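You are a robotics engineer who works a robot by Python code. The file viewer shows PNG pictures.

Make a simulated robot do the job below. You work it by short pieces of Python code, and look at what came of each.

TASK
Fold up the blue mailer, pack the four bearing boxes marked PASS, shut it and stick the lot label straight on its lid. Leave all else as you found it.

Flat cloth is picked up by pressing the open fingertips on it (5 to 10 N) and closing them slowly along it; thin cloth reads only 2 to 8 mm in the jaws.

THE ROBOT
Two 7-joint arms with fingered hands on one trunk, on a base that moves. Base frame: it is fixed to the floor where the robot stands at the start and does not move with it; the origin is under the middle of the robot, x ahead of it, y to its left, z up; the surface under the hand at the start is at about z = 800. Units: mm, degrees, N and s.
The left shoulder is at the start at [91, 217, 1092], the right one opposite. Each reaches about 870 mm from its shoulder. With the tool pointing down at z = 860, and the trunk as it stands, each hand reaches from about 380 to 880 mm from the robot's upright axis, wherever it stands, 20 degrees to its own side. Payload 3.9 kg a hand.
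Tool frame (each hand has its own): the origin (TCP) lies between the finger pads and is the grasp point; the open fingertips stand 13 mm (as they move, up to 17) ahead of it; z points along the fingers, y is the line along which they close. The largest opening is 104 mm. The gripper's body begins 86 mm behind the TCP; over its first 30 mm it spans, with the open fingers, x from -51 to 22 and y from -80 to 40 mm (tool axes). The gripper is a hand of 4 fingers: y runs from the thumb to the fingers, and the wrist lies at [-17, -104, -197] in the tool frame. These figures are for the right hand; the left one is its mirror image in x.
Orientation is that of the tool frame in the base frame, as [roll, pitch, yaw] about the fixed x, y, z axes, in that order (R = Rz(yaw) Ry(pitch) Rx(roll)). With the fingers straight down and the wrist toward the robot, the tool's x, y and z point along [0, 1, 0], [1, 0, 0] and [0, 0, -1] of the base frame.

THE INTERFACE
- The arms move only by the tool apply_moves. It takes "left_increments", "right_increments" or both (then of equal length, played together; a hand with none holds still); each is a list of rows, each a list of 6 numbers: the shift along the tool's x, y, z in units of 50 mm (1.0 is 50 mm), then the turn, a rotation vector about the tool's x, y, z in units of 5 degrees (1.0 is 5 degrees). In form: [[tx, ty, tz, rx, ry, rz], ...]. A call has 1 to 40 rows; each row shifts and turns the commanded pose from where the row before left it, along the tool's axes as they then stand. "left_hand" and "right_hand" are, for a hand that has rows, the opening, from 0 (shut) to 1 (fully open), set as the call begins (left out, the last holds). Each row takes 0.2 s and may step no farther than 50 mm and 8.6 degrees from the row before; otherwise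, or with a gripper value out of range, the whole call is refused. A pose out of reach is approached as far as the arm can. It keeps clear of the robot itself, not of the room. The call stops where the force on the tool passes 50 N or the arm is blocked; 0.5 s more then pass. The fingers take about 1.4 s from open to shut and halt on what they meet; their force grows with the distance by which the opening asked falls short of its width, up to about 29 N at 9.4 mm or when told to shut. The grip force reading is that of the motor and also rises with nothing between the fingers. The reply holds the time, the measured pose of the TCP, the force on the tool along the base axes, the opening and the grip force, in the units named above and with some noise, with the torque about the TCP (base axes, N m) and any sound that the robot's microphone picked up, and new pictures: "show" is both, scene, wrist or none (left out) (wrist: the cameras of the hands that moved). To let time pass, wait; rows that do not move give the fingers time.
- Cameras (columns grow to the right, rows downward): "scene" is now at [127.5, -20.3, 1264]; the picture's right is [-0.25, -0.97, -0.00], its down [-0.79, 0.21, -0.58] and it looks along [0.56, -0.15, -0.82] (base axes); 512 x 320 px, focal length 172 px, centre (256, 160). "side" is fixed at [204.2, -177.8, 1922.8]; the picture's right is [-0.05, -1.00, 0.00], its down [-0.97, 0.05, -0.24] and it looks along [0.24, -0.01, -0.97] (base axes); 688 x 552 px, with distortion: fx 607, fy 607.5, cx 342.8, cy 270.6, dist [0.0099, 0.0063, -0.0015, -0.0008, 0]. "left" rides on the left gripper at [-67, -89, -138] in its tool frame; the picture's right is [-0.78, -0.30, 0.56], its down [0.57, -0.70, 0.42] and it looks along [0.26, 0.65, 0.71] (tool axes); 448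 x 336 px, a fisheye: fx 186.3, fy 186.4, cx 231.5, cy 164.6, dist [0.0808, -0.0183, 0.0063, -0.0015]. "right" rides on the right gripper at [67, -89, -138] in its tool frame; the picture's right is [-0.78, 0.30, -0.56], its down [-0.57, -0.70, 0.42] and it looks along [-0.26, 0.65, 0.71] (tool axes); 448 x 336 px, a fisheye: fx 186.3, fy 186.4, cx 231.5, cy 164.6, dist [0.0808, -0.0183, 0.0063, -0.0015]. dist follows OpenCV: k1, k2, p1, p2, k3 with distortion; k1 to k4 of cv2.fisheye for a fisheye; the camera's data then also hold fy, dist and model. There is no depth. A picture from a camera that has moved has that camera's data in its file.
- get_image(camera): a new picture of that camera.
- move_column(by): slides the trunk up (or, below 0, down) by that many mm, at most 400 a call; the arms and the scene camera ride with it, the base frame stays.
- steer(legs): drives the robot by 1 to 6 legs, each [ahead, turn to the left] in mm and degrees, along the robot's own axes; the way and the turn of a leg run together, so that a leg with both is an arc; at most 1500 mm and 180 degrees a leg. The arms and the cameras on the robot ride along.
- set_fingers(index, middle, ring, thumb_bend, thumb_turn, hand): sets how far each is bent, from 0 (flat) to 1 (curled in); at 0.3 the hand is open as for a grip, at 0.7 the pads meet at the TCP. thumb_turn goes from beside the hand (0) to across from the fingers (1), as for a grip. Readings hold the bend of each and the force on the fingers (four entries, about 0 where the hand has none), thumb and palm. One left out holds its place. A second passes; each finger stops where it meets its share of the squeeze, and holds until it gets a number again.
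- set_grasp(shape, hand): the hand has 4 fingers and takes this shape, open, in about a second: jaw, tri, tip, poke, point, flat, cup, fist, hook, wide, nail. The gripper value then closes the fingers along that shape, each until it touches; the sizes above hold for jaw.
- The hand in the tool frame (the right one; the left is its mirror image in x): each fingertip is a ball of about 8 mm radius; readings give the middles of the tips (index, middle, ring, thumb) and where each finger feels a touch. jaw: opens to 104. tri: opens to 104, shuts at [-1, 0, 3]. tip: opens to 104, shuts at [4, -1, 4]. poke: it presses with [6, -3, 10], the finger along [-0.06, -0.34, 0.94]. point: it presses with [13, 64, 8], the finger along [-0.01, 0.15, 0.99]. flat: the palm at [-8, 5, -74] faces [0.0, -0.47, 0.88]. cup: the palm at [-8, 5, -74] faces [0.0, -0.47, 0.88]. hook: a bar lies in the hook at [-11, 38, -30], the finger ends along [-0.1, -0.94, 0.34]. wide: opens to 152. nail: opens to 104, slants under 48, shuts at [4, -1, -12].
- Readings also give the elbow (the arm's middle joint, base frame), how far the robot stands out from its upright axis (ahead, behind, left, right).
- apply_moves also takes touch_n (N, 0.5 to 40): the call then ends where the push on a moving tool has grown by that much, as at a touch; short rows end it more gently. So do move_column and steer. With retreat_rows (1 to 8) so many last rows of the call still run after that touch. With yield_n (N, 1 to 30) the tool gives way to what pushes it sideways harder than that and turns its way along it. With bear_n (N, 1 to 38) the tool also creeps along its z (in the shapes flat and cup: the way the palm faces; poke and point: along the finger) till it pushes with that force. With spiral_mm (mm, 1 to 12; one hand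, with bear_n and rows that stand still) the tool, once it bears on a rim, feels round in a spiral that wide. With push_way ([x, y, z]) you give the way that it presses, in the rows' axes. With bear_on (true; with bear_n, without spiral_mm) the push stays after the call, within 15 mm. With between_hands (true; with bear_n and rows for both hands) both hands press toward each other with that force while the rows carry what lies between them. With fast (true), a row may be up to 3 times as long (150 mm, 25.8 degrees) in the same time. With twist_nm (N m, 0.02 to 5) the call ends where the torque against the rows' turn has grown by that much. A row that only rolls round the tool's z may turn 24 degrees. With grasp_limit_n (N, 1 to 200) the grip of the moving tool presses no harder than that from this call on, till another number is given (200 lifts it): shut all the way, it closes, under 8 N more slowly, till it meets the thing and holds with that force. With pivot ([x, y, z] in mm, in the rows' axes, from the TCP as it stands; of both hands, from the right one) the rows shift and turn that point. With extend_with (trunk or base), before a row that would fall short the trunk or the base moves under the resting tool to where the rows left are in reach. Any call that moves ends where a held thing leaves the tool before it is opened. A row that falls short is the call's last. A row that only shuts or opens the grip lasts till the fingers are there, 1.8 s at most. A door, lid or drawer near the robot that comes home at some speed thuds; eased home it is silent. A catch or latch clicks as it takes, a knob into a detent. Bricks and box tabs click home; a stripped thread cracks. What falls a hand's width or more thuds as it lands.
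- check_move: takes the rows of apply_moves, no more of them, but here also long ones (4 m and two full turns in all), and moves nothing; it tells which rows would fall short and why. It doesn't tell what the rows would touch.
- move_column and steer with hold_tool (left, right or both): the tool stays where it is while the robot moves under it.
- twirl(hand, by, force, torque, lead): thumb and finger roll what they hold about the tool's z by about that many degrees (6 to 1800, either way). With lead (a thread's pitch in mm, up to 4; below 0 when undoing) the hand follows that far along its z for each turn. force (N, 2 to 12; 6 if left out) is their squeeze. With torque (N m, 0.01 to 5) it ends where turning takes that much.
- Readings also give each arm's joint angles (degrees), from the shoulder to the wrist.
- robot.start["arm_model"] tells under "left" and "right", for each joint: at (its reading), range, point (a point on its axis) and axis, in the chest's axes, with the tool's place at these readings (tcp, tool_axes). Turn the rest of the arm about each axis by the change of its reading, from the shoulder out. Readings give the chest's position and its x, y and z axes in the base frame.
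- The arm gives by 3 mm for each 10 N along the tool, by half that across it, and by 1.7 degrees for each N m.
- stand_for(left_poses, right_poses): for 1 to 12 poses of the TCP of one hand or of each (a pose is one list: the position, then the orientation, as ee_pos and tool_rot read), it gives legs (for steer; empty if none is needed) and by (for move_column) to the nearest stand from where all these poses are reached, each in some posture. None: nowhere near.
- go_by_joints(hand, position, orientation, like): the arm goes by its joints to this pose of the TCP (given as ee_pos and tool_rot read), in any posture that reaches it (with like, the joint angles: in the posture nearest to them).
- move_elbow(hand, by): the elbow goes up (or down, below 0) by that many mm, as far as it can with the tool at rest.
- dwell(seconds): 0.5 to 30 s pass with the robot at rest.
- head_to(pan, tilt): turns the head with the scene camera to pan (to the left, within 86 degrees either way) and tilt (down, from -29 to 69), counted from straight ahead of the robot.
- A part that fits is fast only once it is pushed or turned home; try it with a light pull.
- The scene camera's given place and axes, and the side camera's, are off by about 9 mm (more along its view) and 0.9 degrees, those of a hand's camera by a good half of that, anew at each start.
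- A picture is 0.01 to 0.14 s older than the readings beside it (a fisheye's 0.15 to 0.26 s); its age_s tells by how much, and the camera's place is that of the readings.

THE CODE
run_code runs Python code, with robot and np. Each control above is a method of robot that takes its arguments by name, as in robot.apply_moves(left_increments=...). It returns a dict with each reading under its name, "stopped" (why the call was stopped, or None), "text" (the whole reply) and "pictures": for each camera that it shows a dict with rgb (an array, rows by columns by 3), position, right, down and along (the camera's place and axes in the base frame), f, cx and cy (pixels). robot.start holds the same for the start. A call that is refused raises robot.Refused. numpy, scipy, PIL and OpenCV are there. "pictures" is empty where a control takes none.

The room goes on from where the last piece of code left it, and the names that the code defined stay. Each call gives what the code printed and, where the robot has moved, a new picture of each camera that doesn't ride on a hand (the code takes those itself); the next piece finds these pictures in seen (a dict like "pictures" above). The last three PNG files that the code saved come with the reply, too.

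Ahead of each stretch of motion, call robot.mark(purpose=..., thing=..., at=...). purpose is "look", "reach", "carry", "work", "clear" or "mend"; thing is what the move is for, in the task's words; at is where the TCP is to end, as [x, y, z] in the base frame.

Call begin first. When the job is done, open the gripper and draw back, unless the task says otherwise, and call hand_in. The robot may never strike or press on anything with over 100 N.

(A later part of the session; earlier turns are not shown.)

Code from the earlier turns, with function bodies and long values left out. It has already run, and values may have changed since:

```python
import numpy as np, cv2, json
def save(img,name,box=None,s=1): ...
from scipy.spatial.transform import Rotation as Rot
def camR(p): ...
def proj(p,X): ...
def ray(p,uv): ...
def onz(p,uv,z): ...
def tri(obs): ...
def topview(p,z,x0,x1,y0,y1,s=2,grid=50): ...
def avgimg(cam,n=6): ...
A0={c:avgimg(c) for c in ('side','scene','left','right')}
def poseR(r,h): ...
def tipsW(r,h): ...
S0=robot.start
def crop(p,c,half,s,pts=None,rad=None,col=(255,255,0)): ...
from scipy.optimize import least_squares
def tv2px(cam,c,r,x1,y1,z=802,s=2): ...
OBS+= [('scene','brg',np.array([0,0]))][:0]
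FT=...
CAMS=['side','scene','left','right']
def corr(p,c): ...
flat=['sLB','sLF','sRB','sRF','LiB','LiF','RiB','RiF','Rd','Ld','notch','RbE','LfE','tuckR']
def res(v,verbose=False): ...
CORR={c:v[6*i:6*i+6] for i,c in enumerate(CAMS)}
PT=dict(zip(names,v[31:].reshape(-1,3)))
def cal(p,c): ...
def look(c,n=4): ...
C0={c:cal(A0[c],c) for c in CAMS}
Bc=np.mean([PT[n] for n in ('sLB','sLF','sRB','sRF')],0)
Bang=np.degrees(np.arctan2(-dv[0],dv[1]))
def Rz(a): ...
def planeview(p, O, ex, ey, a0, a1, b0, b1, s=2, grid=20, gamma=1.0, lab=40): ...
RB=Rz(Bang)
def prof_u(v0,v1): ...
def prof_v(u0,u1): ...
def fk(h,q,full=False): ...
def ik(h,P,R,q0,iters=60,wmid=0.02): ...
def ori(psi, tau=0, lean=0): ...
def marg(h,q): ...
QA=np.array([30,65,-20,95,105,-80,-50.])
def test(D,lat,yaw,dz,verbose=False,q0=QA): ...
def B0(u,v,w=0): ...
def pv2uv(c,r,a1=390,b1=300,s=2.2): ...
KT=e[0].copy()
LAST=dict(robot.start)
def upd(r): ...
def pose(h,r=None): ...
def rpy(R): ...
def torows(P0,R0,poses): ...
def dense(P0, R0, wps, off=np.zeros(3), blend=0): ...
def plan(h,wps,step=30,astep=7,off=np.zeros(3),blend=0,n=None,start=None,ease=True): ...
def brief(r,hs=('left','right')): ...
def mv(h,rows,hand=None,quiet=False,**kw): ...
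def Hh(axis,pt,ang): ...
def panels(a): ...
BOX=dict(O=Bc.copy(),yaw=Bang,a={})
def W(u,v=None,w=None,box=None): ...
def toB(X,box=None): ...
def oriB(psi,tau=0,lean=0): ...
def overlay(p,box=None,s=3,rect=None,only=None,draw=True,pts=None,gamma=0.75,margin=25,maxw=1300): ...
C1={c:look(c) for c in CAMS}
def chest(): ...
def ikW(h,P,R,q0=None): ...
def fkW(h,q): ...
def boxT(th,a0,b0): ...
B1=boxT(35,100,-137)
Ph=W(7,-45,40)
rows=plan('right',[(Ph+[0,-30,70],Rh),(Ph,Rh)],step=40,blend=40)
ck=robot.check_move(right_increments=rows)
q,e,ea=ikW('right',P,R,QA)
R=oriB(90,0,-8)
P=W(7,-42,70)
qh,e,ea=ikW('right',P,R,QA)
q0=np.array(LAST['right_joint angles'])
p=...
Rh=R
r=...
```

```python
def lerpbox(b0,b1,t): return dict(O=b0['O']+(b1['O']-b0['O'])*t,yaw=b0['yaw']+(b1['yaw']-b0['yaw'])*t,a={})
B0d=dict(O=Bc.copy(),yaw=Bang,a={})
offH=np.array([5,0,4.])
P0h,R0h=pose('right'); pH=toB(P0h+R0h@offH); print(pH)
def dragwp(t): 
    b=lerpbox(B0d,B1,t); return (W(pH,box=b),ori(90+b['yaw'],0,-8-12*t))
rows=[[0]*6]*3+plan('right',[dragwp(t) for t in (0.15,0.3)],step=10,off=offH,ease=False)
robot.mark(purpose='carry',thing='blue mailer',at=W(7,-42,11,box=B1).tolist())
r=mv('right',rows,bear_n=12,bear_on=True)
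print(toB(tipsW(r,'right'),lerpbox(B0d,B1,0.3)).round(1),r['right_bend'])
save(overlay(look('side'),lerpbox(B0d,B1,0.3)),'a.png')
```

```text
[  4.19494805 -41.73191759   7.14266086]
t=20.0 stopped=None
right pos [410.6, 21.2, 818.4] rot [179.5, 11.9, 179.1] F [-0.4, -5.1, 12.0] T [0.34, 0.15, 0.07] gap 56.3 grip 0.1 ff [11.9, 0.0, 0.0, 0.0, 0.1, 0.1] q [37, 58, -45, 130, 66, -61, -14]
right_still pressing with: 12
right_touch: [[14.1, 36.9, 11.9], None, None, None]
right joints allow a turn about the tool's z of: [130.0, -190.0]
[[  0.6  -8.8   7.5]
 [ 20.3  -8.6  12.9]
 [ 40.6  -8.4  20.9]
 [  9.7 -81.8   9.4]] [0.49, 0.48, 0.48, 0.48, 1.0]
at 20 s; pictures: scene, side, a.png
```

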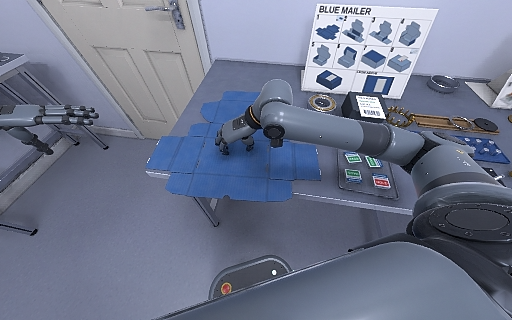

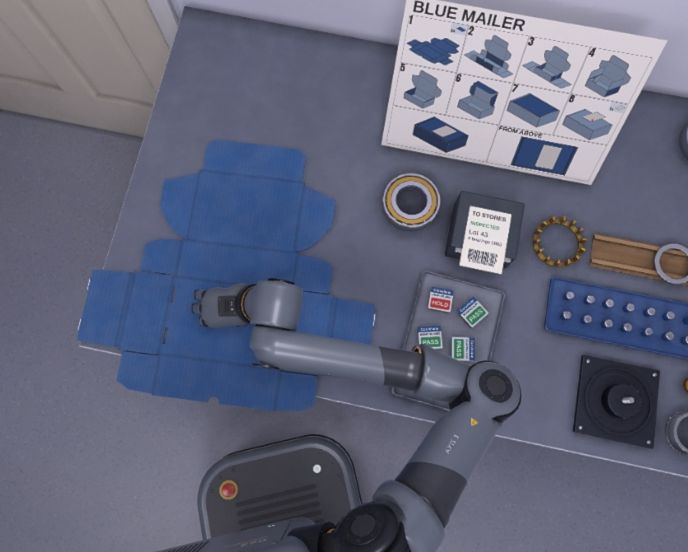

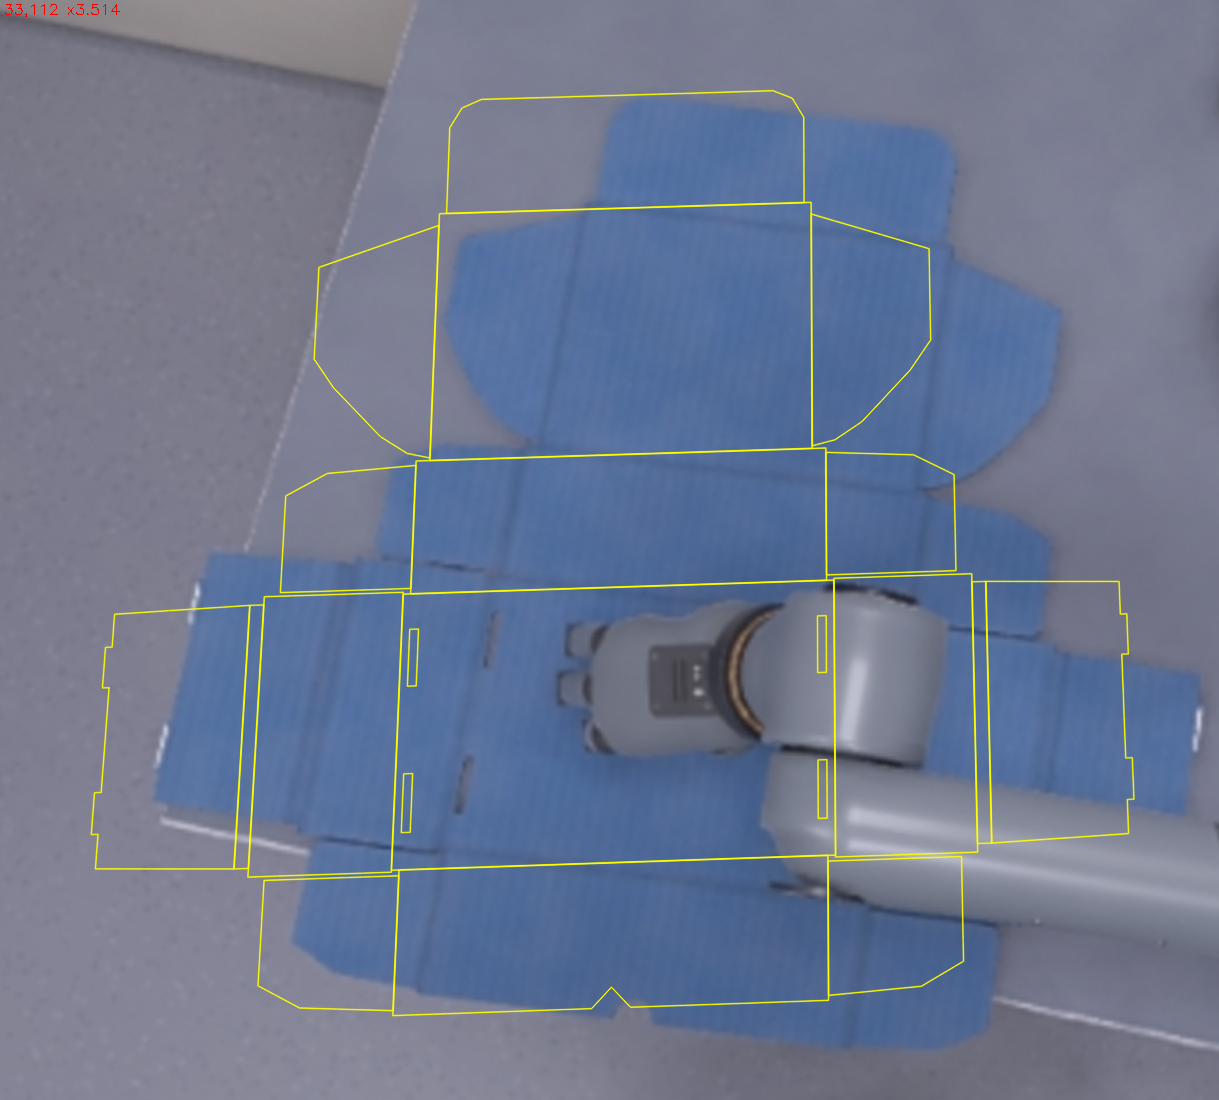

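```python
BOX['O'][2]=802.3; B0d['O'][2]=802.3; B1['O'][2]=802.3
robot.mark(purpose='mend',thing='blue mailer',at=W(2,-3,0).tolist())
P,R=pose('right')
r=mv('right',plan('right',[(P+[0,0,6],R),(W(2,-3,21),oriB(90,0,0))],step=12,astep=5,ease=False),quiet=True)
r=upd(robot.set_grasp(shape='wide',hand='right')); brief(r,('right',))
print(r['right_fingertips'],r['right_bend']); print(toB(tipsW(r,'right')).round(1))
p=look('right'); save(overlay(p,rect=(120,80,400,336),s=4,pts=tipsW(r,'right')),'a.png')
```

```text
t=22.3 stopped=None
right pos [393.8, 29.8, 817.7] rot [-179.3, 0.0, 170.0] F [-0.1, 0.3, -0.4] T [-0.01, 0.02, 0.01] gap 145.6 grip 0.0 ff [0.0, 0.0, 0.0, 0.0, 0.0, 0.0] q [39, 55, -44, 128, 70, -66, -1]
[[15.7, 81.0, -13.8], [-11.3, 82.5, -11.9], [-36.3, 78.9, -13.0], [0.1, -82.5, -12.9]] [0.15, 0.16, 0.16, 0.0, 0.96]
[[-14.5  79.4  28.2]
 [ 12.5  80.9  26.3]
 [ 37.5  77.4  27.4]
 [  1.3 -84.1  29.3]]
at 22 s; pictures: scene, side, a.png
```

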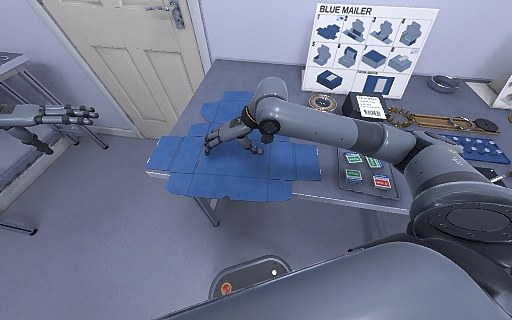

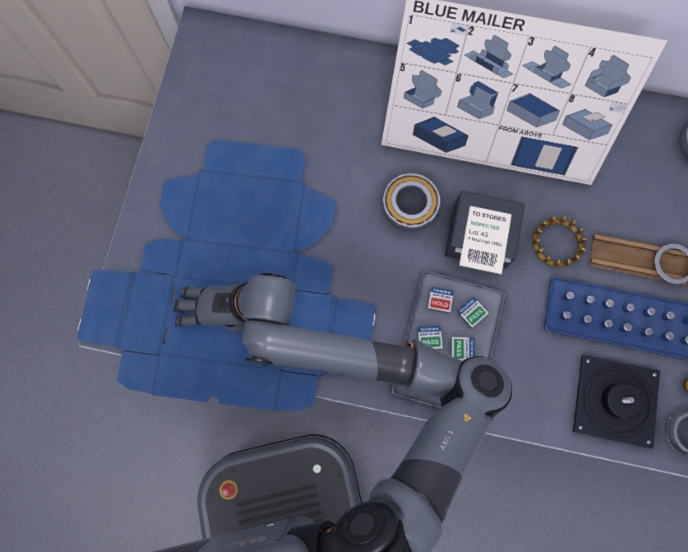

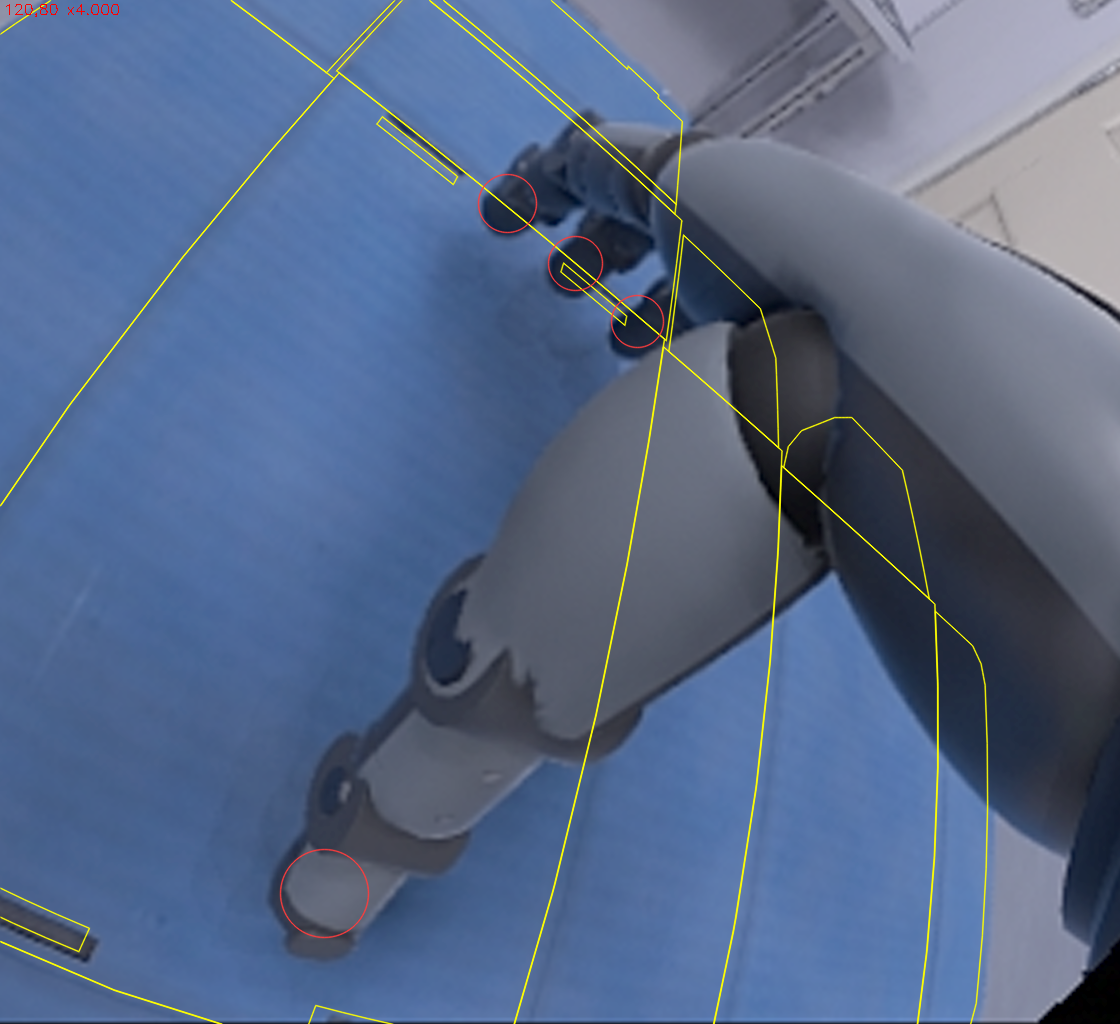

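```python
def uncorr(q,c):
    R2=camR(q); R=Rot.from_rotvec(np.radians(c[3:6])).as_matrix().T@R2
    p=dict(q); p['position']=q['position']-c[:3]@R; p['right'],p['down'],p['along']=R; return p
VIEWS={c+'0':(c,A0[c]) for c in CAMS}
for c in CAMS: VIEWS[c+'1']=(c,uncorr(C1[c],CORR[c]))
for c in ('left','right','scene'): VIEWS[c+'2']=(c,avgimg(c))
OLD=dict(O=Bc.copy(),yaw=Bang); OLD['O']=np.array([Bc[0],Bc[1],805.])
feat={'sLB':(39,109.3),'sLF':(-39,109.3),'sRB':(39,-109.3),'sRF':(-39,-109.3),'LiB':(68,270),'LiF':(-68,270),'RiB':(68,-270),'RiF':(-68,-270),'Rd':(263,-170.5),'Ld':(263,170.5),'notch':(-140,0),'RbE':(135,-175),'LbE':(135,175),'RfE':(-135,-175),'LfE':(-135,175),'tR':(350,-92),'tL':(350,92),'nR':(148,-125),'nL':(148,125),'tuckR':(290,-104),'tuckL':(290,104),'cR':(74,-186),'cL':(74,186)}
def patch(p,uv,half,s=2):
    O=W(uv[0],uv[1],0,box=OLD); im=planeview(p,O,RB[:,0],RB[:,1],-half,half,-half,half,s,grid=0).astype(np.float32)
    g=(im[...,2]-im[...,0])/(im.sum(2)/3+20); return g,im
ref=cal(VIEWS['side1'][1],'side'); ref0=cal(VIEWS['side0'][1],'side')
OBS2=[]
for n,uv in feat.items():
    rf,rn=(ref0,'side0') if uv[1]>100 and uv[0]<160 else (ref,'side1')
    t,_=patch(rf,uv,20); X=W(uv[0],uv[1],0,box=OLD)
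    OBS2.append((rn,n,proj(rf,X)[0]))
    for vn,(c,raw) in VIEWS.items():
        if c=='side': continue
        p=cal(raw,c); px=proj(p,X)[0]
        if not(8<px[0]<p['rgb'].shape[1]-8 and 8<px[1]<p['rgb'].shape[0]-8) or (X-p['position'])@p['along']<0: continue
        g,im=patch(p,uv,28); m=cv2.matchTemplate(cv2.GaussianBlur(g,(0,0),2),cv2.GaussianBlur(t,(0,0),2),cv2.TM_CCOEFF_NORMED)
        _,mx,_,(j,i)=cv2.minMaxLoc(m)
        if mx>(0.75 if n[0]=='s' else 0.93) and 0<i<m.shape[0]-1 and 0<j<m.shape[1]-1:
            du,dv=-(i-16)/2,-(j-16)/2
            OBS2.append((vn,n,proj(p,W(uv[0]+du,uv[1]+dv,0,box=OLD))[0]))
from collections import Counter
print(Counter(o[0] for o in OBS2))
OBSold=[(c+'0',n,uv) for c,n,uv in OBS if n not in flat]
names2=list(feat)+sorted({n for _,n,_ in OBSold}); ALL=OBS2+OBSold
X0=np.array([W(*feat[n],0,box=OLD) if n in feat else PT[n] for n in names2]); vns=list(VIEWS)
def res2(v,verbose=False):
    k=30; dV=v[k:k+6*len(vns)].reshape(-1,6); X=v[k+6*len(vns):].reshape(-1,3)
    C={vn:corr(raw,v[6*CAMS.index(c):6*CAMS.index(c)+6]+dV[i]*(c!='side')) for i,(vn,(c,raw)) in enumerate(VIEWS.items())}
    r=[]
    for vn in vns:
        o=[(names2.index(n),uv) for m,n,uv in ALL if m==vn]
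        if o:
            e=proj(C[vn],X[[a for a,_ in o]])-np.array([b for _,b in o]); r+=list(e.ravel()/0.4)
            if verbose: print(vn,len(o),np.sqrt((e**2).mean()).round(2))
    for c,h,i,uv in FT:
        d=(v[24:27] if i==3 else v[27:30])*np.array([1 if h=='right' else -1,1,1])
        r+=list((proj(C[c+'0'],tipsW(S0,h)[i]+poseR(S0,h)@d)[0]-uv)/(1.0 if c in('side','scene') else 1.5))
    r+=list((X[:len(feat),2]-802.3)/0.5)
    for i,c in enumerate(CAMS):
        kk=1 if i<2 else 0.7
        r+=list(v[6*i:6*i+3]/(np.array([5,5,8])*kk))+list(v[6*i+3:6*i+6]/(0.55*kk))
    r+=list(v[24:27]/3)+list(v[27:30]/2)+list((dV/np.array([.6,.6,.6,.07,.07,.07])).ravel())
    return np.array(r)
v0=np.r_[np.concatenate([CORR[c] for c in CAMS]),np.zeros(6),np.zeros(6*len(vns)),X0.ravel()]
sol=least_squares(res2,v0,loss='soft_l1',max_nfev=25); v=sol.x; res2(v,True)
for i,c in enumerate(CAMS): print(c,CORR[c].round(2),'->',v[6*i:6*i+6].round(2))
X=v[30+6*len(vns):].reshape(-1,3)
A=np.array([feat[n] for n in feat],float); Bq=X[:len(feat),:2]
Mx,_=cv2.estimateAffinePartial2D(A,Bq); print('scale',np.hypot(Mx[0,0],Mx[1,0]),'yaw',np.degrees(np.arctan2(Mx[1,0],Mx[0,0])),'O',Mx[:,2],v[24:30].round(1))
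for n,x in list(zip(names2,X))[len(feat):]: print(n,x.round(1))
```

```text
Counter({'scene0': 23, 'scene1': 23, 'scene2': 16, 'right1': 16, 'left1': 15, 'side1': 15, 'left0': 13, 'right0': 12, 'left2': 10, 'side0': 8, 'right2': 4})
side0 20 0.18
scene0 34 0.19
left0 14 0.43
right0 24 0.15
side1 15 0.11
scene1 23 0.16
left1 15 0.14
right1 16 0.14
left2 10 0.28
right2 4 0.27
scene2 16 0.22
side [ 0.   -5.08 -4.95  0.02  0.04 -0.22] -> [ 2.41 -5.24 -4.1  -0.    0.2  -0.32]
scene [-0.04  3.65  6.1  -0.16 -0.77 -0.64] -> [-1.56  1.41  8.29  0.12 -0.8  -0.77]
left [ 5.14 -9.59 -4.32 -0.05 -0.18  0.08] -> [ 5.48 -8.27 -1.85 -0.11 -0.21  0.02]
right [ 3.77 -0.08 11.48 -0.05 -0.45  0.  ] -> [ 3.27 -0.5  13.98  0.16 -0.32 -0.07]
Traceback (most recent call last):
  File "code22", line 56, in <module>
    Mx,_=cv2.estimateAffinePartial2D(A,Bq); print('scale',np.hypot(Mx[0,0],Mx[1,0]),'yaw',np.degrees(np.arctan2(Mx[1,0],Mx[0,0])),'O',Mx[:,2],v[24:30].round(1))
         ~~~~~~~~~~~~~~~~~~~~~~~~~~~^^^^^^
cv2.error: OpenCV(4.12.0) /io/opencv/modules/calib3d/src/ptsetreg.cpp:1108: error: (-215:Assertion failed) count >= 0 && to.checkVector(2) == count in function 'estimateAffinePartial2D'
at 22 s; pictures: none, as the robot has not moved
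```

```python
Mx,_=cv2.estimateAffinePartial2D(np.ascontiguousarray(A,np.float32),np.ascontiguousarray(Bq,np.float32)); sc=np.hypot(Mx[0,0],Mx[1,0]); yw=np.degrees(np.arctan2(Mx[1,0],Mx[0,0]))
print('scale',sc,'yaw',yw,'O',Mx[:,2],v[24:30].round(1))
for n,x in list(zip(names2,X))[len(feat):]: print(n,x.round(1)); PT[n]=x.copy()
CORR={c:v[6*i:6*i+6].copy() for i,c in enumerate(CAMS)}
BOX.update(O=np.array([Mx[0,2],Mx[1,2],802.3]),yaw=yw); B0d=dict(O=BOX['O'].copy(),yaw=yw,a={})
sd0=cal(A0['side'],'side'); KT=onz(sd0,proj(C0['side'],KT),800)[0]; print('table corner',KT)
B1=boxT(35,100,-137); B1['O'][2]=802.3; print(B1)
p=cal(VIEWS['right2'][1],'right'); save(overlay(p,rect=(0,0,448,336),s=2.8,pts=tipsW(LAST,'right')),'a.png')
```

```text
scale 1.00287227657804 yaw -10.116022543047931 O [394.30532123  32.97819451] [-0.6 -1.7  2.1 -0.8  0.8  2.4]
H1 [ 404.2 -365.6  818.6]
H2 [ 245.5 -385.3  817.8]
P1 [ 334.9 -342.1  817.4]
P2 [ 380.  -430.6  817.6]
P3 [ 320.8 -392.3  817.6]
P4 [ 285.6 -317.6  815.6]
brg [ 607.8 -327.2  827.3]
card [ 734.7 -278.5  804.6]
lBL [ 462.4 -396.2  876.4]
lBR [ 442.1 -470.   876.2]
lTL [ 572.4 -425.2  877.7]
lTR [ 553.  -500.2  876.6]
table corner [364.60439388 306.63461581 800.        ]
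{'O': array([426.56633075, 148.74313922, 802.3       ]), 'yaw': 20.3, 'a': {}}
at 22 s; pictures: a.png
```

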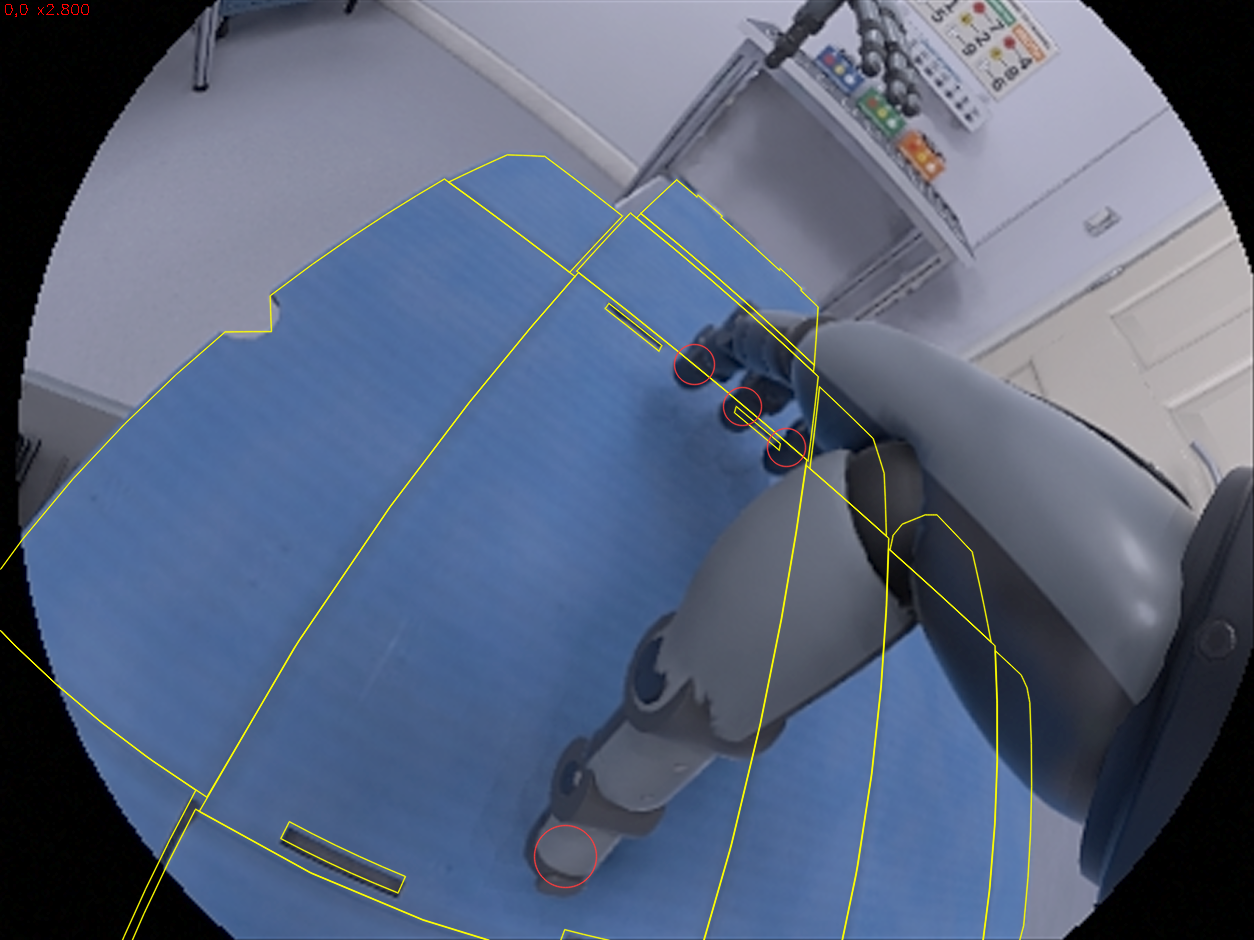

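```python
robot.mark(purpose='reach',thing='blue mailer',at=W(0,-3,-3).tolist())
r=mv('right',plan('right',[(W(0,-3,0),oriB(90,0.3,0))],step=8,ease=False),quiet=True)
r=mv('right',[[0]*6]*3,bear_n=10,bear_on=True); print(toB(tipsW(r,'right')).round(1))
P0h,R0h=pose('right'); pH=toB(P0h); RH=Rz(-BOX['yaw'])@R0h
def dragwp(t): 
    b=lerpbox(B0d,B1,t); return (W(pH,box=b),Rz(b['yaw'])@RH)
rows=plan('right',[dragwp(t) for t in (0.1,0.2)],step=8,ease=False)
robot.mark(purpose='carry',thing='blue mailer',at=W(pH,box=B1).tolist())
r=mv('right',rows,bear_n=10,bear_on=True)
print(toB(tipsW(r,'right'),lerpbox(B0d,B1,0.2)).round(1),r['right_bend'])
save(overlay(look('side'),lerpbox(B0d,B1,0.2)),'a.png')
```

```text
t=24.4 stopped=None
right pos [393.3, 30.6, 795.9] rot [179.6, 0.4, 169.6] F [0.0, -0.3, 9.6] T [0.13, -0.09, -0.01] gap 151.9 grip 0.1 ff [0.0, 5.3, 0.1, 0.0, 4.3, 0.1] q [36, 55, -46, 127, 66, -62, -2]
left_mean force: [0.09, -0.2, -0.05]
right_mean force: [0.8, -0.59, 5.85]
right_still pressing with: 10
right_touch: [None, [-9.7, 89.2, -7.1], None, [-0.2, -84.4, -8.2]]
right joints allow a turn about the tool's z of: [90.0, -190.0]
[[-15.3  80.    7.7]
 [ 10.5  80.8   8.4]
 [ 36.6  81.   11.2]
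 [ -1.7 -86.7   7.9]]
t=25.7 stopped=None
right pos [400.6, 53.7, 796.5] rot [179.1, 0.4, 175.4] F [-0.3, -2.6, 10.5] T [0.16, -0.07, -0.23] gap 151.8 grip 0.0 ff [0.0, 5.5, 0.0, 0.1, 4.3, 0.0] q [40, 51, -47, 122, 70, -63, -9]
right_still pressing with: 10
right_touch: [None, [-8.8, 88.1, -6.0], None, [1.1, -85.2, -7.5]]
right joints allow a turn about the tool's z of: [100.0, -180.0]
[[-14.3  80.    9. ]
 [ 11.8  81.1   8.1]
 [ 37.6  80.7  12.6]
 [ -2.  -87.6   8.8]] [0.14, 0.16, 0.13, 0.0, 0.95]
at 26 s; pictures: scene, side, a.png
```

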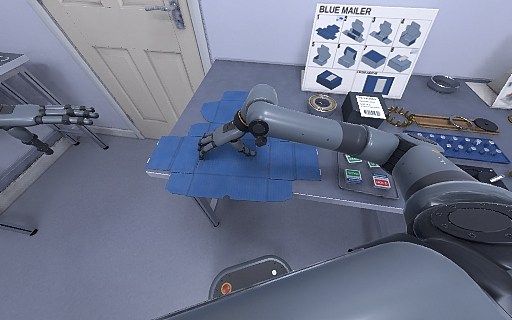

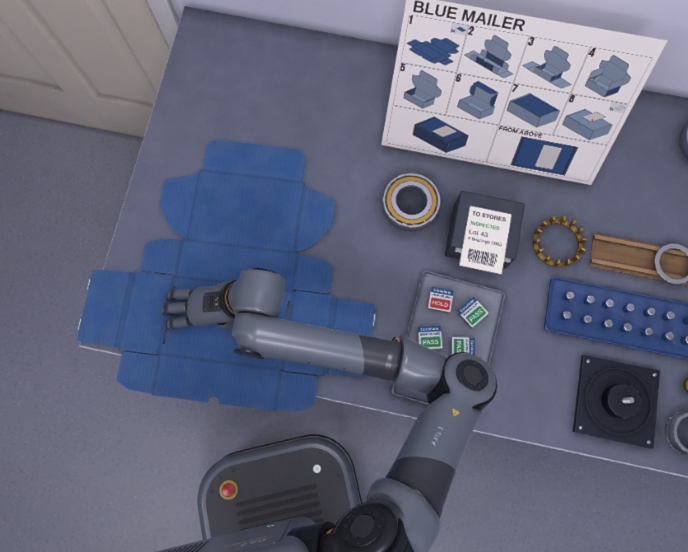

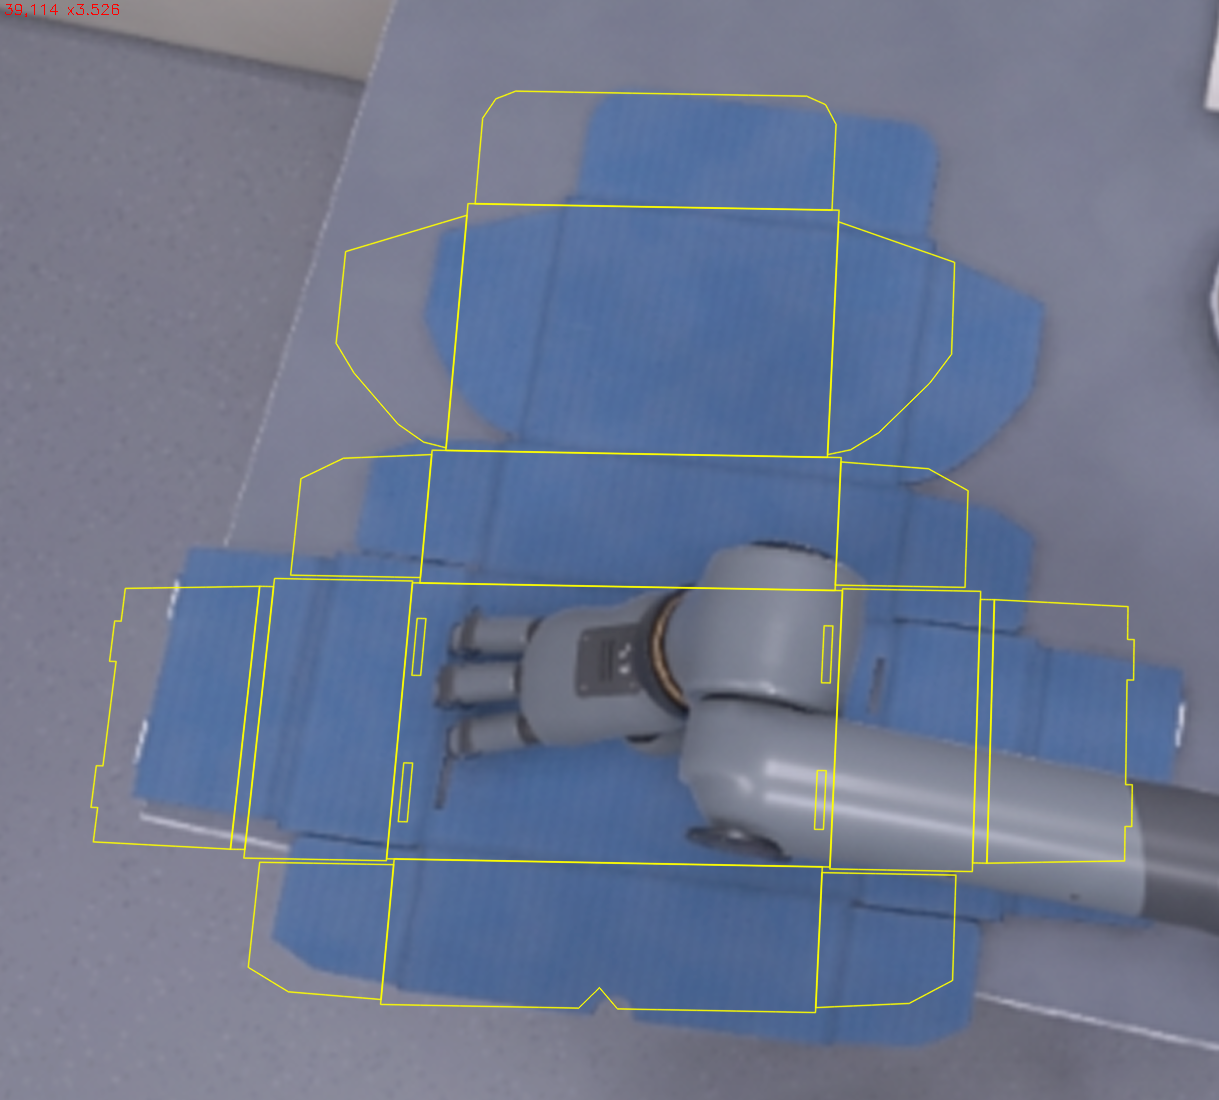

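```python
RING=np.array([39.1,96.8,-24.5]); IDX=np.array([-16.,94.5,-24.6]); MID=np.array([11.2,105,-18.5])
def arcF(phi,v,r=55,o=10.2):
    f=np.radians(phi); return np.array([-74-r*np.cos(f)-o*np.sin(f),v,-1.2+r*np.sin(f)-o*np.cos(f)])
def simq(h,rows,q0=None):
    P,R=pose(h); q=np.array(LAST[h+'_joint angles']) if q0 is None else q0; out=[]
    for row in rows:
        P=P+R@(np.array(row[:3])*50); R=R@Rot.from_rotvec(np.radians(np.array(row[3:])*5)).as_matrix()
        q,e,ea=ikW(h,P,R,q); out.append((round(marg(h,q)),round(e)))
    return out,q.round()
RF=oriB(-85,31)
app=[(W(-140,265,50),oriB(-85,25)),(W(-145,225,-30),RF),(W(-132,75,-26),RF),(W(arcF(0,72)),RF)]
arc=[(W(arcF(f,72)),oriB(-85,31-max(0,f-40)*0.15)) for f in range(10,115,10)]
rows=plan('left',app+arc,off=RING,blend=20,step=35)
print(len(rows),robot.check_move(left_increments=rows)['text'][:400]); print(simq('left',rows))
```

```text
19 every row is in reach
left fingertips at the last pose, as now bent (base frame): [[289.0, 123.0, 854.0], [316.0, 110.0, 853.0], [345.0, 116.0, 855.0], [318.0, 257.0, 777.0]]
([(20, 0), (19, 0), (19, 0), (18, 0), (17, 0), (16, 0), (16, 0), (17, 0), (18, 0), (20, 0), (23, 0), (26, 0), (29, 0), (33, 0), (29, 0), (26, 0), (25, 0), (26, 0), (28, 0)], array([ 17.,  57., -18., 116., 114., -80., -65.]))
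at 26 s; pictures: scene, side
```

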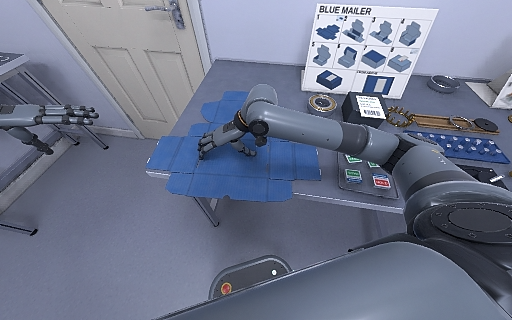

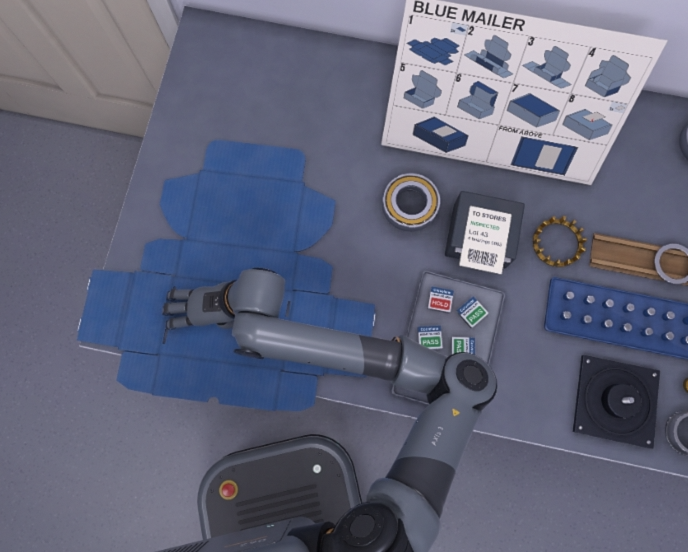

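```python
robot.mark(purpose='reach',thing='blue mailer front wall',at=(W(arcF(0,72))-RF@RING).tolist())
r=mv('left',plan('left',app[:3],off=RING,blend=30,step=38)); print(toB(tipsW(r,'left')).round(1))
oF=lambda f: oriB(-85,31-max(0,f-40)*0.22)
robot.mark(purpose='work',thing='blue mailer front wall',at=(W(arcF(112,72))-oF(112)@RING).tolist())
r=mv('left',plan('left',[(W(arcF(f,72)),oF(f)) for f in (0,10,20,30,40,50,60)],off=RING,step=9,ease=False)); print(toB(tipsW(r,'left')).round(1),r['right_wrist_force'],r['right_finger forces'])
BOX['a']['F']=60
save(overlay(look('scene')),'a.png'); save(overlay(look('side')),'b.png'); save(overlay(look('right'),rect=(0,0,448,336),s=2.8),'c.png')
```

```text
t=29.7 stopped=None
left pos [246.0, 206.0, 705.8] rot [149.2, 0.0, -5.1] F [-0.4, 0.4, 0.7] T [0.01, -0.02, 0.03] gap 143.2 grip 0.1 ff [0.0, 0.0, 0.1, 0.0, 0.1, 0.0] q [1, 55, -18, 112, 119, -77, -85]
right_still pressing with: 10
right_touch: [None, [-10.0, 89.1, -6.0], None, [0.5, -84.5, -8.4]]
left joints allow a turn about the tool's z of: [120.0, -60.0]
[[-186.3   74.6  -27. ]
 [-158.2   64.9  -26.8]
 [-131.3   77.4  -25.9]
 [-181.3  195.7 -128.1]]
t=32.0 stopped=None
left pos [265.2, 200.9, 776.8] rot [153.2, 0.0, -5.5] F [-3.2, 1.0, -4.3] T [0.18, -0.13, -0.17] gap 143.2 grip 2.3 ff [0.0, 0.0, 4.5, 0.0, 0.0, 0.0] q [6, 59, -14, 119, 120, -77, -73]
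left_touch: [None, None, [43.5, 103.5, -36.3], None]
right_still pressing with: 10
right_touch: [None, [-6.4, 89.1, -6.1], None, [-0.3, -83.6, -7.5]]
left joints allow a turn about the tool's z of: [130.0, -60.0]
[[-166.6   68.3   39.1]
 [-138.6   58.4   38.4]
 [-111.5   68.5   46.3]
 [-161.3  196.1  -53.4]] [1.5, -1.7, 9.4] [0.3, 5.5, 0.0, 0.1, 4.0, 0.0]
at 32 s; pictures: scene, side, a.png, b.png, c.png
```

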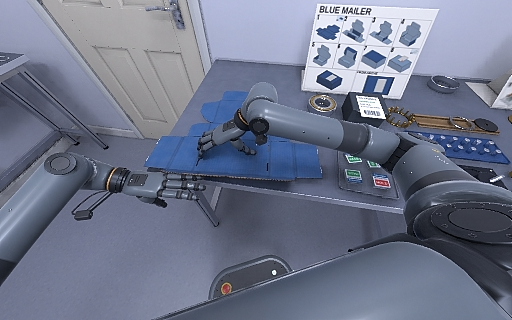

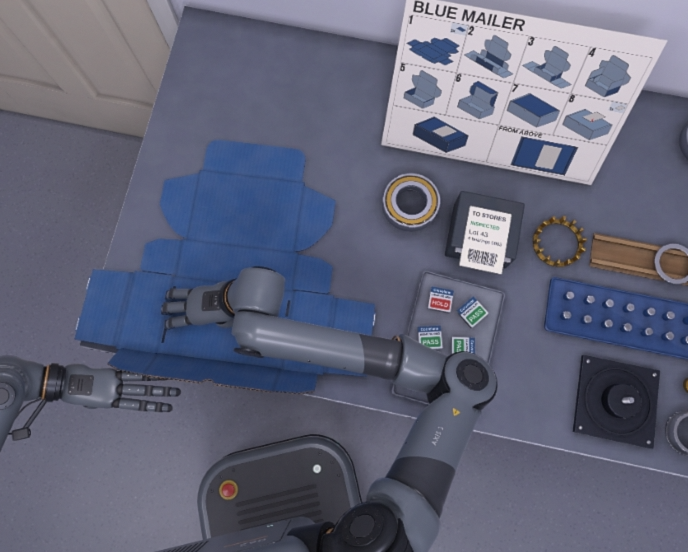

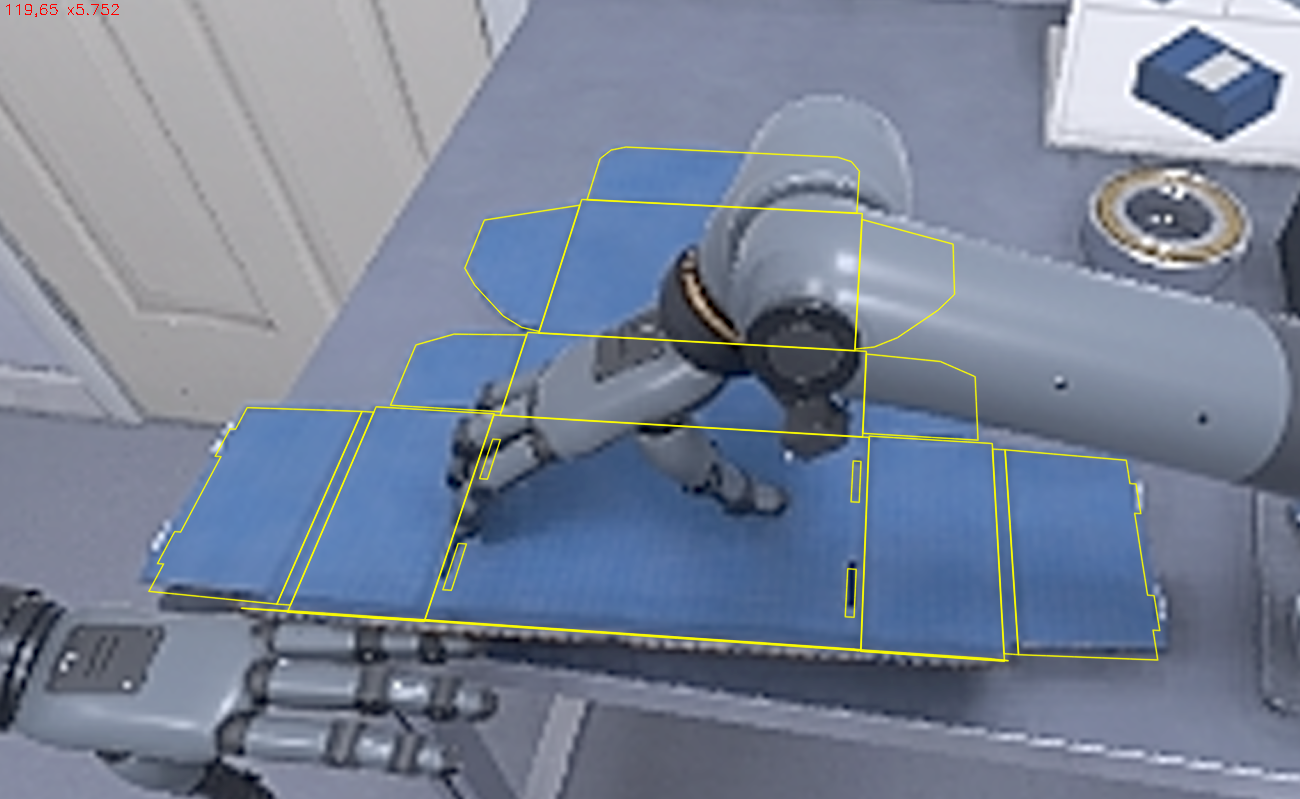

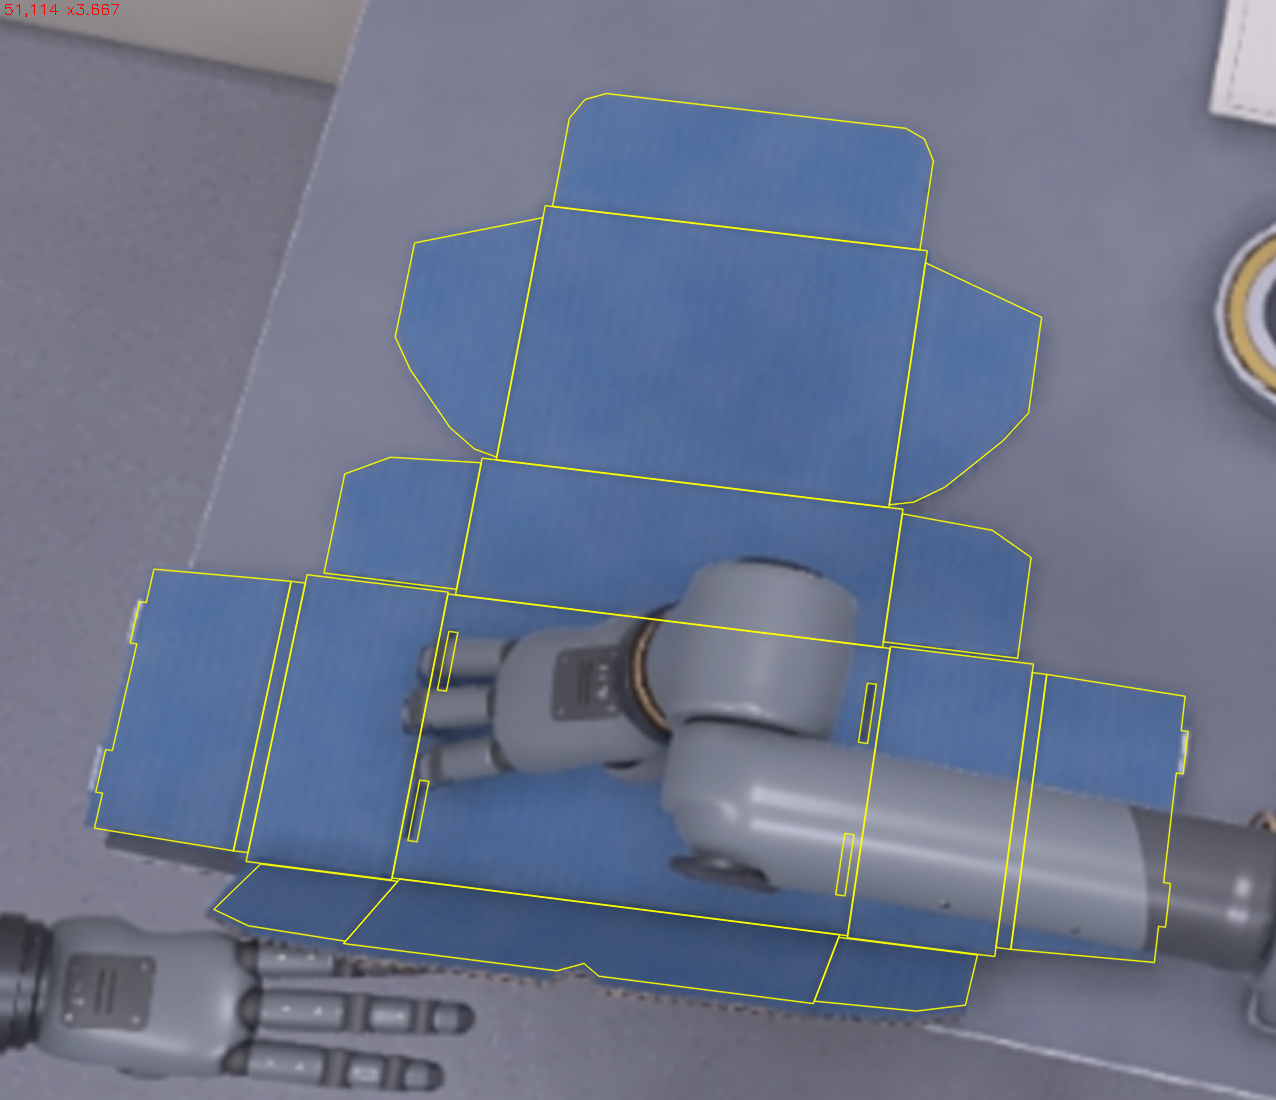

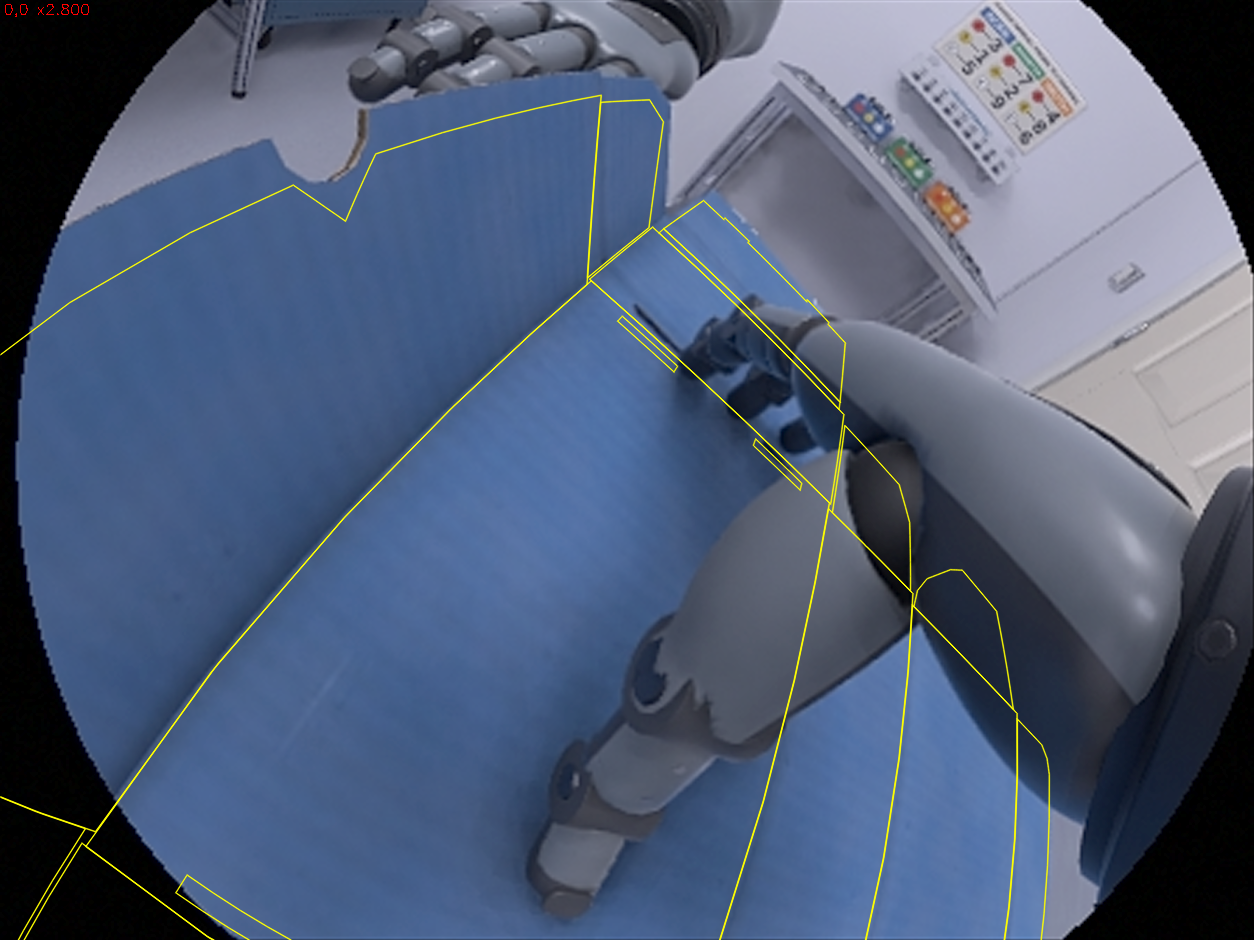

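```python
robot.mark(purpose='work',thing='blue mailer front wall',at=(W(arcF(118,72))-oF(118)@RING).tolist())
r=mv('right',[[0]*6]*2,bear_n=20,bear_on=True,quiet=True); print(r['right_wrist_force'],r['right_finger forces'],r['left_finger forces'],toB(tipsW(r,'right')).round(1))
r=mv('left',plan('left',[(W(arcF(f,72)),oF(f)) for f in (70,80,90,100,110,118)],off=RING,step=9,ease=False)); print(toB(tipsW(r,'left')).round(1),r['right_wrist_force'],r['right_finger forces'])
BOX['a']['F']=118
save(overlay(look('scene')),'a.png'); save(overlay(look('side')),'b.png'); save(overlay(look('right'),rect=(0,0,448,336),s=2.8),'c.png')
```

```text
[1.2, -2.3, 10.4] [0.0, 5.0, 0.0, 0.1, 4.5, 0.1] [0.1, 0.0, 3.3, 0.0, 0.1, 0.0] [[-21.8 102.3  10.1]
 [  3.6 107.1   8.3]
 [ 29.6 108.7  11.3]
 [  8.8 -62.2   7.5]]
t=35.0 stopped=None
left pos [318.8, 207.5, 809.7] rot [165.9, -0.3, -5.5] F [-3.9, 1.4, 0.3] T [0.03, -0.15, -0.25] gap 143.2 grip 1.7 ff [0.0, 0.0, 3.0, 0.1, 0.1, 0.0] q [22, 60, -21, 118, 112, -79, -62]
left_touch: [None, None, [44.1, 98.2, -23.6], None]
right_still pressing with: 20
right_touch: [None, [-8.6, 87.6, -5.4], None, [-0.1, -84.5, -9.2]]
left joints allow a turn about the tool's z of: [140.0, -80.0]
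[[-114.3   71.9   54.2]
 [ -86.2   62.4   51. ]
 [ -59.1   72.8   55.8]
 [-110.   216.8   -8. ]] [-0.9, -4.3, 19.9] [0.1, 10.8, 0.0, 0.0, 9.3, 0.0]
at 35 s; pictures: scene, side, a.png, b.png, c.png
```

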